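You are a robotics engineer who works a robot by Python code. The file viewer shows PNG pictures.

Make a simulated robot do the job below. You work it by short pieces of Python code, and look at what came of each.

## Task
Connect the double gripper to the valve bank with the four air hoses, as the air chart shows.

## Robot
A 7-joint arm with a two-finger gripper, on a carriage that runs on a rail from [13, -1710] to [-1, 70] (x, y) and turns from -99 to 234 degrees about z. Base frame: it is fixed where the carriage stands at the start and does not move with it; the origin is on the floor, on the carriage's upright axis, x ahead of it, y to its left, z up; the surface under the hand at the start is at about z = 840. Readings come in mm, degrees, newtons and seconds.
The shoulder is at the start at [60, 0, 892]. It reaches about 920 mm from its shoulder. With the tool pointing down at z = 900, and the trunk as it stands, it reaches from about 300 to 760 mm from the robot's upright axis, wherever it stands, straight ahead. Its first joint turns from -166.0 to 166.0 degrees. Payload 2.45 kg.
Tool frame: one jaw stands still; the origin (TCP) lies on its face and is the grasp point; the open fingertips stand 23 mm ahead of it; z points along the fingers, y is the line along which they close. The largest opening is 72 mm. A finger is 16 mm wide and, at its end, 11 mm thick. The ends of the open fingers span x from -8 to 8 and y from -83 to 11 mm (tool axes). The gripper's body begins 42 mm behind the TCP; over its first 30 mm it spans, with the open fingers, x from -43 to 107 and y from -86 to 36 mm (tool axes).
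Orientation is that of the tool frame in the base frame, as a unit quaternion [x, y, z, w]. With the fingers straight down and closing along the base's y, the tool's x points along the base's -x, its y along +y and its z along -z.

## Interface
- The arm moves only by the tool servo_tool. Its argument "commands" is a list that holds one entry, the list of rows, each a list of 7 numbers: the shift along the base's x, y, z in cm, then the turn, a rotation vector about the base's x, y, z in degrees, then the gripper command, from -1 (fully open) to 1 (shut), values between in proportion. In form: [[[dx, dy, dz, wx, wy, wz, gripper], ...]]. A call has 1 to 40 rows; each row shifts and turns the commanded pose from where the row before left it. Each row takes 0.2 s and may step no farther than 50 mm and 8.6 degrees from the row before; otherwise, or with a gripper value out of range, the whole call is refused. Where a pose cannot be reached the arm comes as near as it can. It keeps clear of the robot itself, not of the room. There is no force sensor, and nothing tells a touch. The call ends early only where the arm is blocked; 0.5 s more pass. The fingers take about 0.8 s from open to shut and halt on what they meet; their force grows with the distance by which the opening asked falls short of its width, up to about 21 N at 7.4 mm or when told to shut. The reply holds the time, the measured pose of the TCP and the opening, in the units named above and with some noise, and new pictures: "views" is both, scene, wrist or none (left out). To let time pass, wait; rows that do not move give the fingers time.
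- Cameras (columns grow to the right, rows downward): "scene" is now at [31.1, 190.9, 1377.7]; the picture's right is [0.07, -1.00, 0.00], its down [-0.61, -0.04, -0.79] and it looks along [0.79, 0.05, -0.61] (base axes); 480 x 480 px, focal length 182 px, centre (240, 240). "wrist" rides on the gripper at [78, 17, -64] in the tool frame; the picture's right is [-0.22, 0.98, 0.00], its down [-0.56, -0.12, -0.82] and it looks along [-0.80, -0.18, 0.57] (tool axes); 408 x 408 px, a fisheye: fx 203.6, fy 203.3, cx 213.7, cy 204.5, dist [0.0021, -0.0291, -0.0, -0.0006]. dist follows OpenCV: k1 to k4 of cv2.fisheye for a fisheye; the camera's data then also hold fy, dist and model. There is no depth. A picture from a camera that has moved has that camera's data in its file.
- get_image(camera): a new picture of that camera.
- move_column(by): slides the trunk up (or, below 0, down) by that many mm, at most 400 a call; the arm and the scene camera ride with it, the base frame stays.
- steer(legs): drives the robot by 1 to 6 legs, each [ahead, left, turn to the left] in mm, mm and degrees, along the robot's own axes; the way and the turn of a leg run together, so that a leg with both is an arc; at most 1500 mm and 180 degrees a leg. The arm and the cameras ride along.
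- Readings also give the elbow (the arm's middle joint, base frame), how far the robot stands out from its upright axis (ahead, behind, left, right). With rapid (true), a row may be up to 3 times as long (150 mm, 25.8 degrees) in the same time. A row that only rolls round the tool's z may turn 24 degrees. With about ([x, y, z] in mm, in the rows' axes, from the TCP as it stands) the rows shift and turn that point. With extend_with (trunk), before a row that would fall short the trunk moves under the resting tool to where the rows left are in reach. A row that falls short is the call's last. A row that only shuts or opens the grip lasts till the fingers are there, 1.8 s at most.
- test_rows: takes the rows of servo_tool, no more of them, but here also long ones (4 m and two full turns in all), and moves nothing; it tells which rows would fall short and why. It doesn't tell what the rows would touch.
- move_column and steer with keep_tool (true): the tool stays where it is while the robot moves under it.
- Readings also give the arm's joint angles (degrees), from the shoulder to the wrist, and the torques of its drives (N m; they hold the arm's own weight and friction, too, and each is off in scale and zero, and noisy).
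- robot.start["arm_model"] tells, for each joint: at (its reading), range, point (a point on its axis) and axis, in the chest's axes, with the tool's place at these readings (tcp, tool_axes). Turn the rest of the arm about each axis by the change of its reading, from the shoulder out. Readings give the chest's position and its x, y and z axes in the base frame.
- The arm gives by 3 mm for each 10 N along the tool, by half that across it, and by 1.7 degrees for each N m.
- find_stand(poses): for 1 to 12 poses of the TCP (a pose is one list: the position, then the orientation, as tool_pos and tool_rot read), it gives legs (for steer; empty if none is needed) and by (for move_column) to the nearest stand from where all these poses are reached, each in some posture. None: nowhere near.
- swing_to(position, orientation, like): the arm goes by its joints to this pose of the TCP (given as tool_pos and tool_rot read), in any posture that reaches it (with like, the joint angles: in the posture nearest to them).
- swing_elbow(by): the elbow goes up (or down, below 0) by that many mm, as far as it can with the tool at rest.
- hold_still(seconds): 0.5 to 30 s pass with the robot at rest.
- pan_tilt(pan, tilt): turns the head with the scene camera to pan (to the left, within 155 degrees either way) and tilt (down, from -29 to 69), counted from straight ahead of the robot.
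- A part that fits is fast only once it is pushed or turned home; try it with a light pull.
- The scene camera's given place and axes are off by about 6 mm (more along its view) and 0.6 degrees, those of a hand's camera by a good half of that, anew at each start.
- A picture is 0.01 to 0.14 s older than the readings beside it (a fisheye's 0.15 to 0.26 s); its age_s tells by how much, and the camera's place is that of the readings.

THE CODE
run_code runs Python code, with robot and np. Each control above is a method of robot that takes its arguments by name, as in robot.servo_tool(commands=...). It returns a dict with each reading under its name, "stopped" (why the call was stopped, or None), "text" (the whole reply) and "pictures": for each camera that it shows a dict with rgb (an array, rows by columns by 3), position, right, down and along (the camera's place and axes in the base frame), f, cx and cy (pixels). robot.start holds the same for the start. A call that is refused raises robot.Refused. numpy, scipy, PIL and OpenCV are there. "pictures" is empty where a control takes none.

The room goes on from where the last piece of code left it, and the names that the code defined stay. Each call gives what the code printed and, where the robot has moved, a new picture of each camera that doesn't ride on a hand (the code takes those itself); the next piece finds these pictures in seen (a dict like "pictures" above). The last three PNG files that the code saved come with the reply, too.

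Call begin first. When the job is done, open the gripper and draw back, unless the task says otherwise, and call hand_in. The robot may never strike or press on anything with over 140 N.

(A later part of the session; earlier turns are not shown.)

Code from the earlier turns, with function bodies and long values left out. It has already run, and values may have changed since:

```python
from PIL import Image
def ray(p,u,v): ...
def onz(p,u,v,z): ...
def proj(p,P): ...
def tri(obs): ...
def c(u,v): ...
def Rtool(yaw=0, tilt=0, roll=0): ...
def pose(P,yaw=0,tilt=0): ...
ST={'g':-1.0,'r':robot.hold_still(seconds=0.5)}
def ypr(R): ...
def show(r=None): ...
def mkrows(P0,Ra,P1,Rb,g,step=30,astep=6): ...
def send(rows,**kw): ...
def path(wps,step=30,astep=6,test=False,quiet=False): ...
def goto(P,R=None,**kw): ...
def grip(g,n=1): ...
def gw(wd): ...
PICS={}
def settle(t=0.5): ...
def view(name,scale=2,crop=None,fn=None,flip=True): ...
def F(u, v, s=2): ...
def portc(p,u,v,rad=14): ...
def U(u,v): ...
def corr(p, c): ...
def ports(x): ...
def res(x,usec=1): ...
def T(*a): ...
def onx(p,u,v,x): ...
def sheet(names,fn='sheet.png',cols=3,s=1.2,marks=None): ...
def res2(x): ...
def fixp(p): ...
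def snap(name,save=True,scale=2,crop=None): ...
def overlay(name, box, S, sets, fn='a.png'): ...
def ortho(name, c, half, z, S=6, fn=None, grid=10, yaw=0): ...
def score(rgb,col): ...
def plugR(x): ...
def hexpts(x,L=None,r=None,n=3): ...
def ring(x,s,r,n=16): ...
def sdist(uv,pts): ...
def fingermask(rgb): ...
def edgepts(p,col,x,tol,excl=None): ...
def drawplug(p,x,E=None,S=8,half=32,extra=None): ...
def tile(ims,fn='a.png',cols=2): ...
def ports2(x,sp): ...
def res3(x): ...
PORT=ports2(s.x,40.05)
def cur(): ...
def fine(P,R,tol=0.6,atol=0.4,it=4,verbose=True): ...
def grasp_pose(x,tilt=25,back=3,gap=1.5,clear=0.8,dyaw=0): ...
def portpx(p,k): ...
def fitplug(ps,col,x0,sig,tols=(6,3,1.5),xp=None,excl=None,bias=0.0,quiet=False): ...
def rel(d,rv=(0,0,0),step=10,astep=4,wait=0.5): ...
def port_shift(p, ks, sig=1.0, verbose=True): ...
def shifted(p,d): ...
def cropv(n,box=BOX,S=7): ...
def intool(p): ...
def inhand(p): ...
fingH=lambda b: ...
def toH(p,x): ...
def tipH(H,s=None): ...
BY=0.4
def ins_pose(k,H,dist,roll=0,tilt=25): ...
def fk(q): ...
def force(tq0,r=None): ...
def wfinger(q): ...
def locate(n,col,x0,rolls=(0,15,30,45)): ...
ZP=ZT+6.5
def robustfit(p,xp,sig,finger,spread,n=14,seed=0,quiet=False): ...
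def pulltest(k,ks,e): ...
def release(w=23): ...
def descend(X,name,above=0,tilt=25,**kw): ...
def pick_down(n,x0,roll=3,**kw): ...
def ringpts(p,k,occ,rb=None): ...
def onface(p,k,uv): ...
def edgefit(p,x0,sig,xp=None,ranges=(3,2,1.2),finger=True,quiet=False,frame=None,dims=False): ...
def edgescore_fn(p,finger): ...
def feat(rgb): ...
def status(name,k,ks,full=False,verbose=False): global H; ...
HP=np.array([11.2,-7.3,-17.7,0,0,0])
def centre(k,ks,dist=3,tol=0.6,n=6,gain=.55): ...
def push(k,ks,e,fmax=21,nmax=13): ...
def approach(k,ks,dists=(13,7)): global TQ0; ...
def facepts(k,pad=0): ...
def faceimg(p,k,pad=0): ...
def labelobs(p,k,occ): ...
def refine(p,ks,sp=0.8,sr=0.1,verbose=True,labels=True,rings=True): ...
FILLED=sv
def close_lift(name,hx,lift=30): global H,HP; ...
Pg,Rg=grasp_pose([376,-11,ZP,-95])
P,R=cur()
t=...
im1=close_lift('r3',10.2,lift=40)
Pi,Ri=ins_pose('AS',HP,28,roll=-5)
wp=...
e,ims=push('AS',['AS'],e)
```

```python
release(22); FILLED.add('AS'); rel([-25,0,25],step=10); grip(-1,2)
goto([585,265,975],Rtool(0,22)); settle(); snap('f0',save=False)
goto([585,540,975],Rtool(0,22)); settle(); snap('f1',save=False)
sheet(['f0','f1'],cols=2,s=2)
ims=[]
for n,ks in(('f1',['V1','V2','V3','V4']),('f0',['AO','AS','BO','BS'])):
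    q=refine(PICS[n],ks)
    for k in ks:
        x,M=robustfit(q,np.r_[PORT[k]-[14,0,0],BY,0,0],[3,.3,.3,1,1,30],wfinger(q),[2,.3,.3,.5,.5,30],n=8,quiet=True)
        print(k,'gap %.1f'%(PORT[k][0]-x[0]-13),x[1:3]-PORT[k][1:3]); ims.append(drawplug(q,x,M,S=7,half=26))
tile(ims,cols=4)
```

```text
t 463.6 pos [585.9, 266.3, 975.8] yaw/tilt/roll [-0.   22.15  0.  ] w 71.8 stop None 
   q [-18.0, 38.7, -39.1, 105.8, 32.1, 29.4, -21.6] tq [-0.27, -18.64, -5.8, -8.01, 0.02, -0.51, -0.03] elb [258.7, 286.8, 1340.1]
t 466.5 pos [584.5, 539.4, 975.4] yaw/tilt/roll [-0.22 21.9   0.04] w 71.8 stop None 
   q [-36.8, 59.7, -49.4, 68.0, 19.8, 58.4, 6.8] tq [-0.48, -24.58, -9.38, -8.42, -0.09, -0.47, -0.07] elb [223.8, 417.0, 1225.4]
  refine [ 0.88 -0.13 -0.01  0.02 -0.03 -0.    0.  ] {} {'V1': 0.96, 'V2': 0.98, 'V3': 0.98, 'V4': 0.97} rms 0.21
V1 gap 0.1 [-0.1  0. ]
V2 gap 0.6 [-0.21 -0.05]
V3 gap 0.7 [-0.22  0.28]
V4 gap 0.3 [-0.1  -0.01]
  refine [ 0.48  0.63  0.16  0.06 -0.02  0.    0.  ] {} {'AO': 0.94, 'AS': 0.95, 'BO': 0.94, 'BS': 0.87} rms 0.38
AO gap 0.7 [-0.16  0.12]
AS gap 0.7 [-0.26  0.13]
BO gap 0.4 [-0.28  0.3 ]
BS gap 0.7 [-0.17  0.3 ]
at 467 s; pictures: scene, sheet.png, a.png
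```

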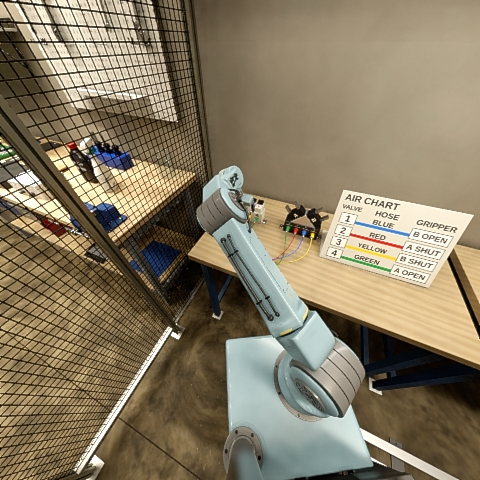

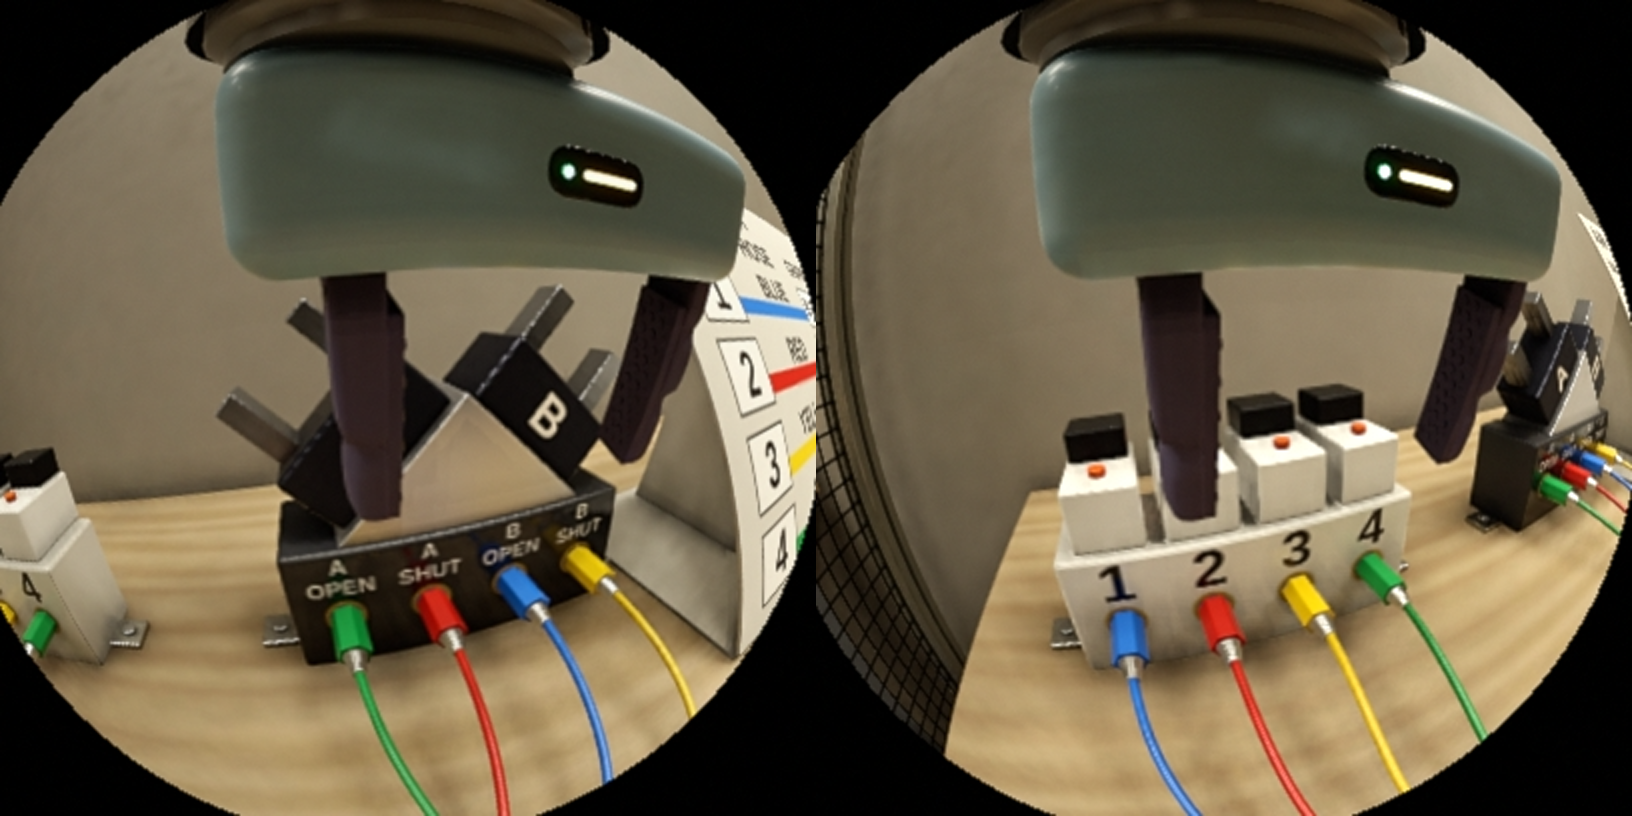

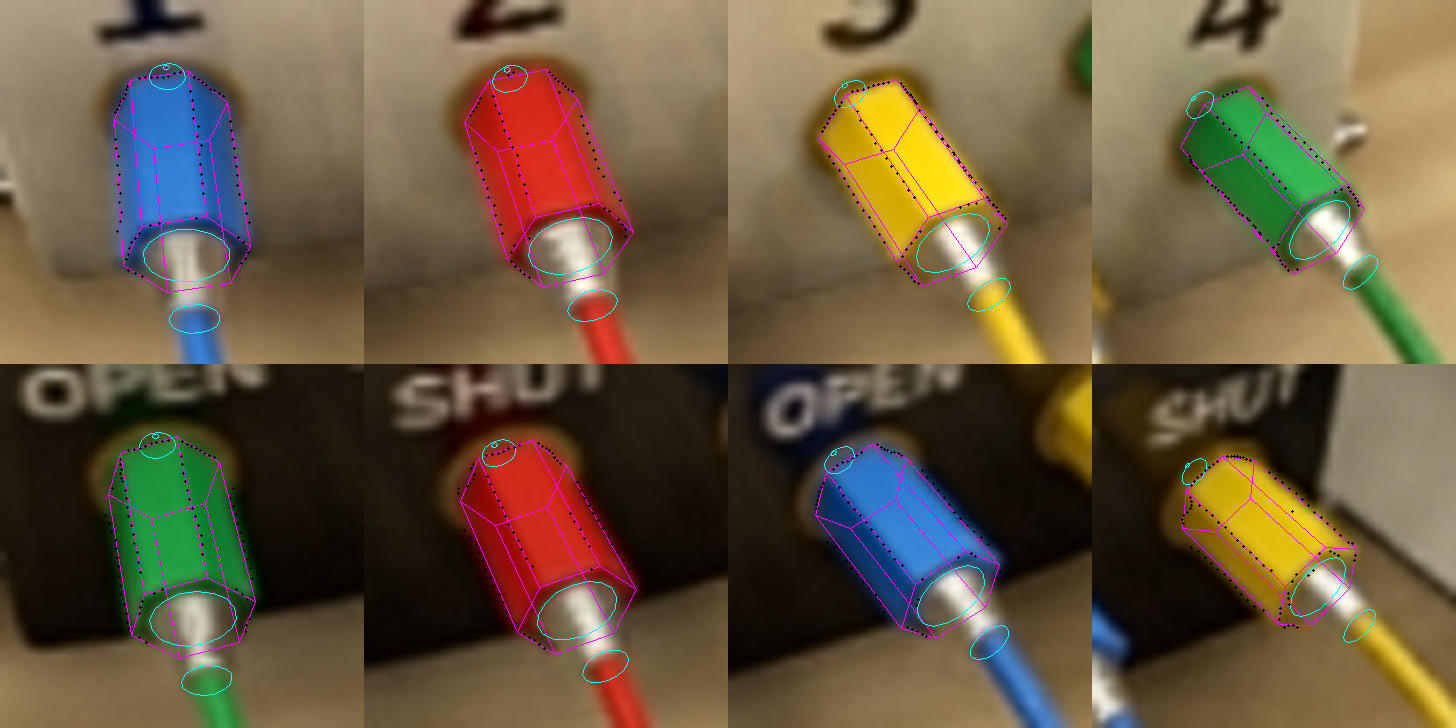

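```python
path([([480,420,1050],Rtool(0,5)),([430,350,1080],Rtool(0,-12))]); settle(); snap('f2')
goto([400,-20,1200],Rtool(0,0)); settle(3); show()
sc=robot.get_image(camera='scene')['pictures']['scene']
Image.fromarray(sc['rgb']).crop((180,170,400,320)).resize((1320,900),Image.LANCZOS).save('a.png')
```

```text
t 469.5 pos [430.2, 349.8, 1079.7] yaw/tilt/roll [  0.09 -11.82   0.24] w 71.8 stop None 
   q [-35.3, 29.5, -47.2, 100.1, 1.4, 86.6, -17.0] tq [0.27, -14.77, -4.87, -9.47, -0.11, 0.52, 0.02] elb [173.1, 284.1, 1381.0]
t 473.3 pos [402.1, -18.8, 1200.6] yaw/tilt/roll [ 0.11 -0.34 -0.11] w 71.8 stop None 
   q [-14.9, 3.9, -65.7, 106.3, -21.6, 86.0, -47.5] tq [-0.44, -4.21, -0.72, -10.65, -0.17, 0.05, -0.03] elb [107.0, 103.2, 1446.0]
t 476.3 pos [402.0, -18.9, 1200.7] yaw/tilt/roll [ 0.12 -0.34 -0.23] w 71.8 stop None 
   q [-14.9, 3.9, -65.7, 106.3, -21.6, 86.0, -47.4] tq [0.15, -4.24, -0.84, -10.0, -0.06, 0.0, -0.07] elb [107.0, 103.2, 1446.0]
at 476 s; pictures: scene, f2.png, a.png
```

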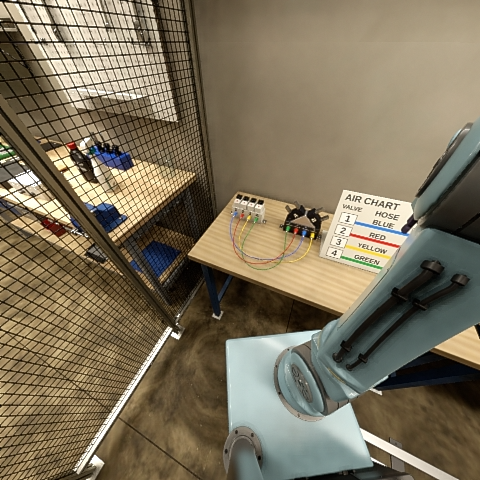

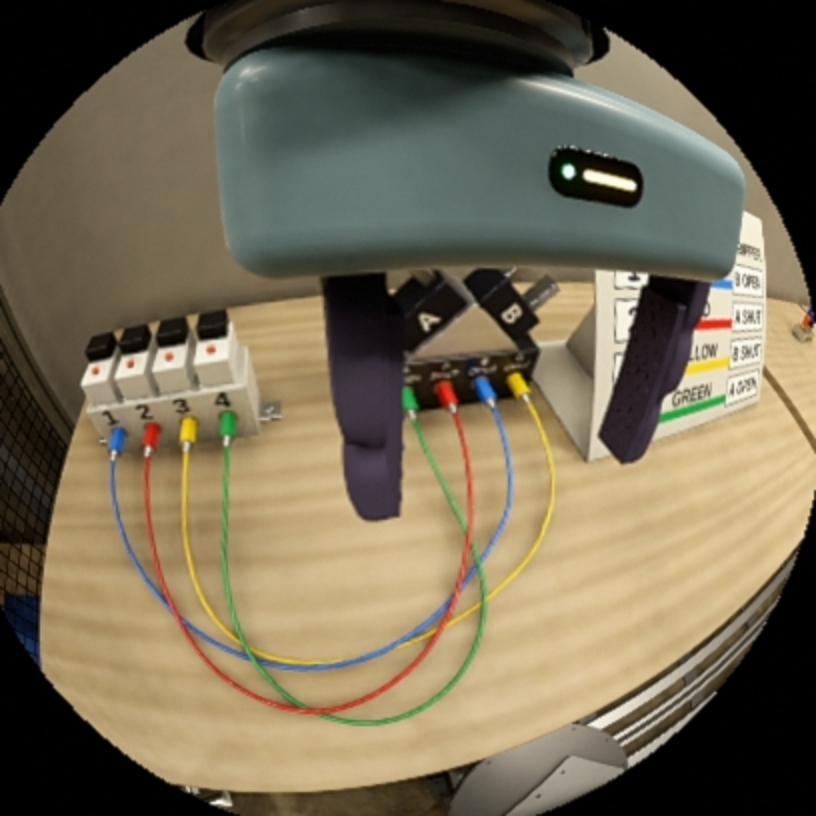

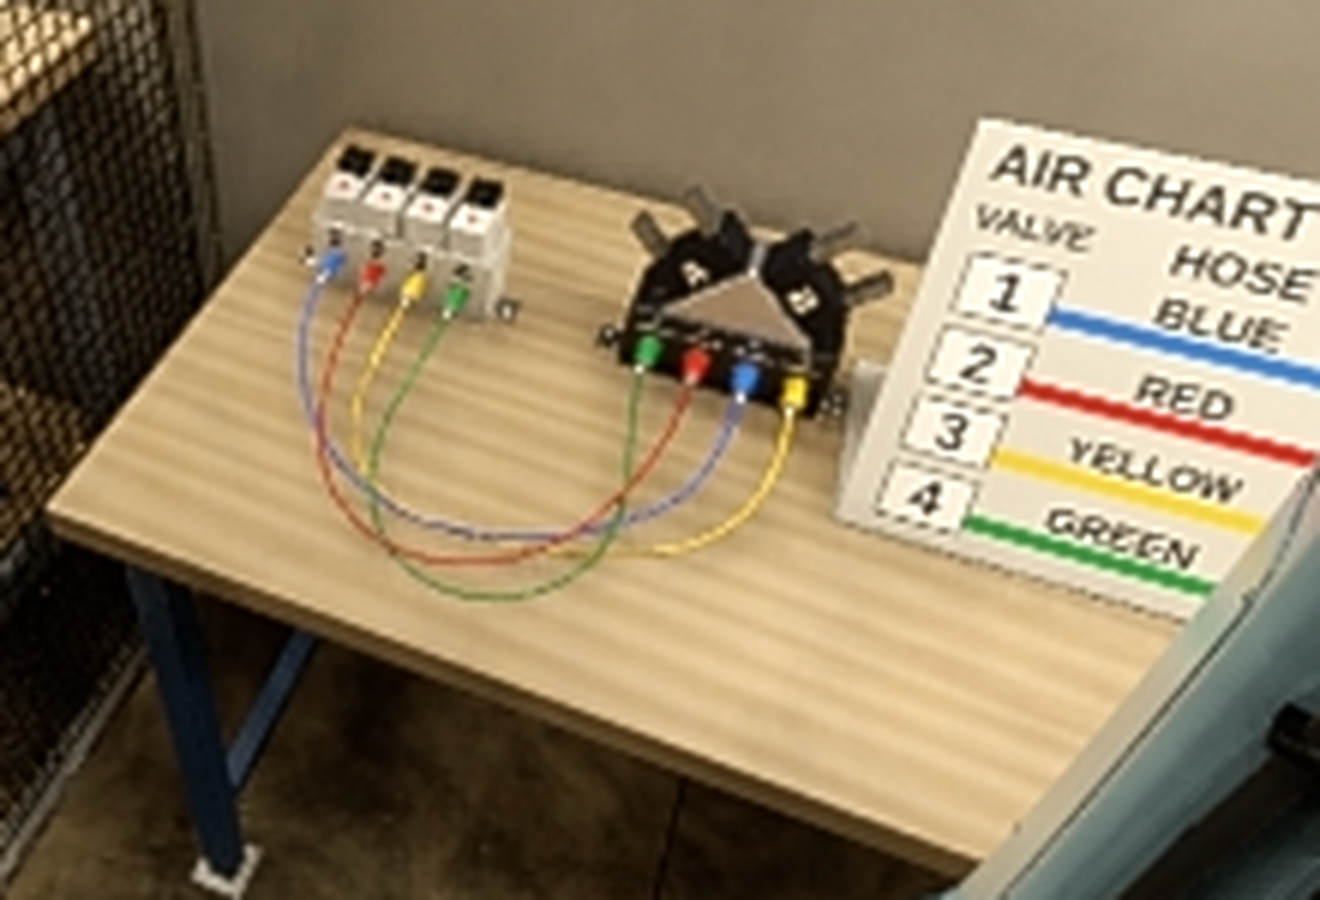

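Request:
hand_in()

```text
Handed in.
```

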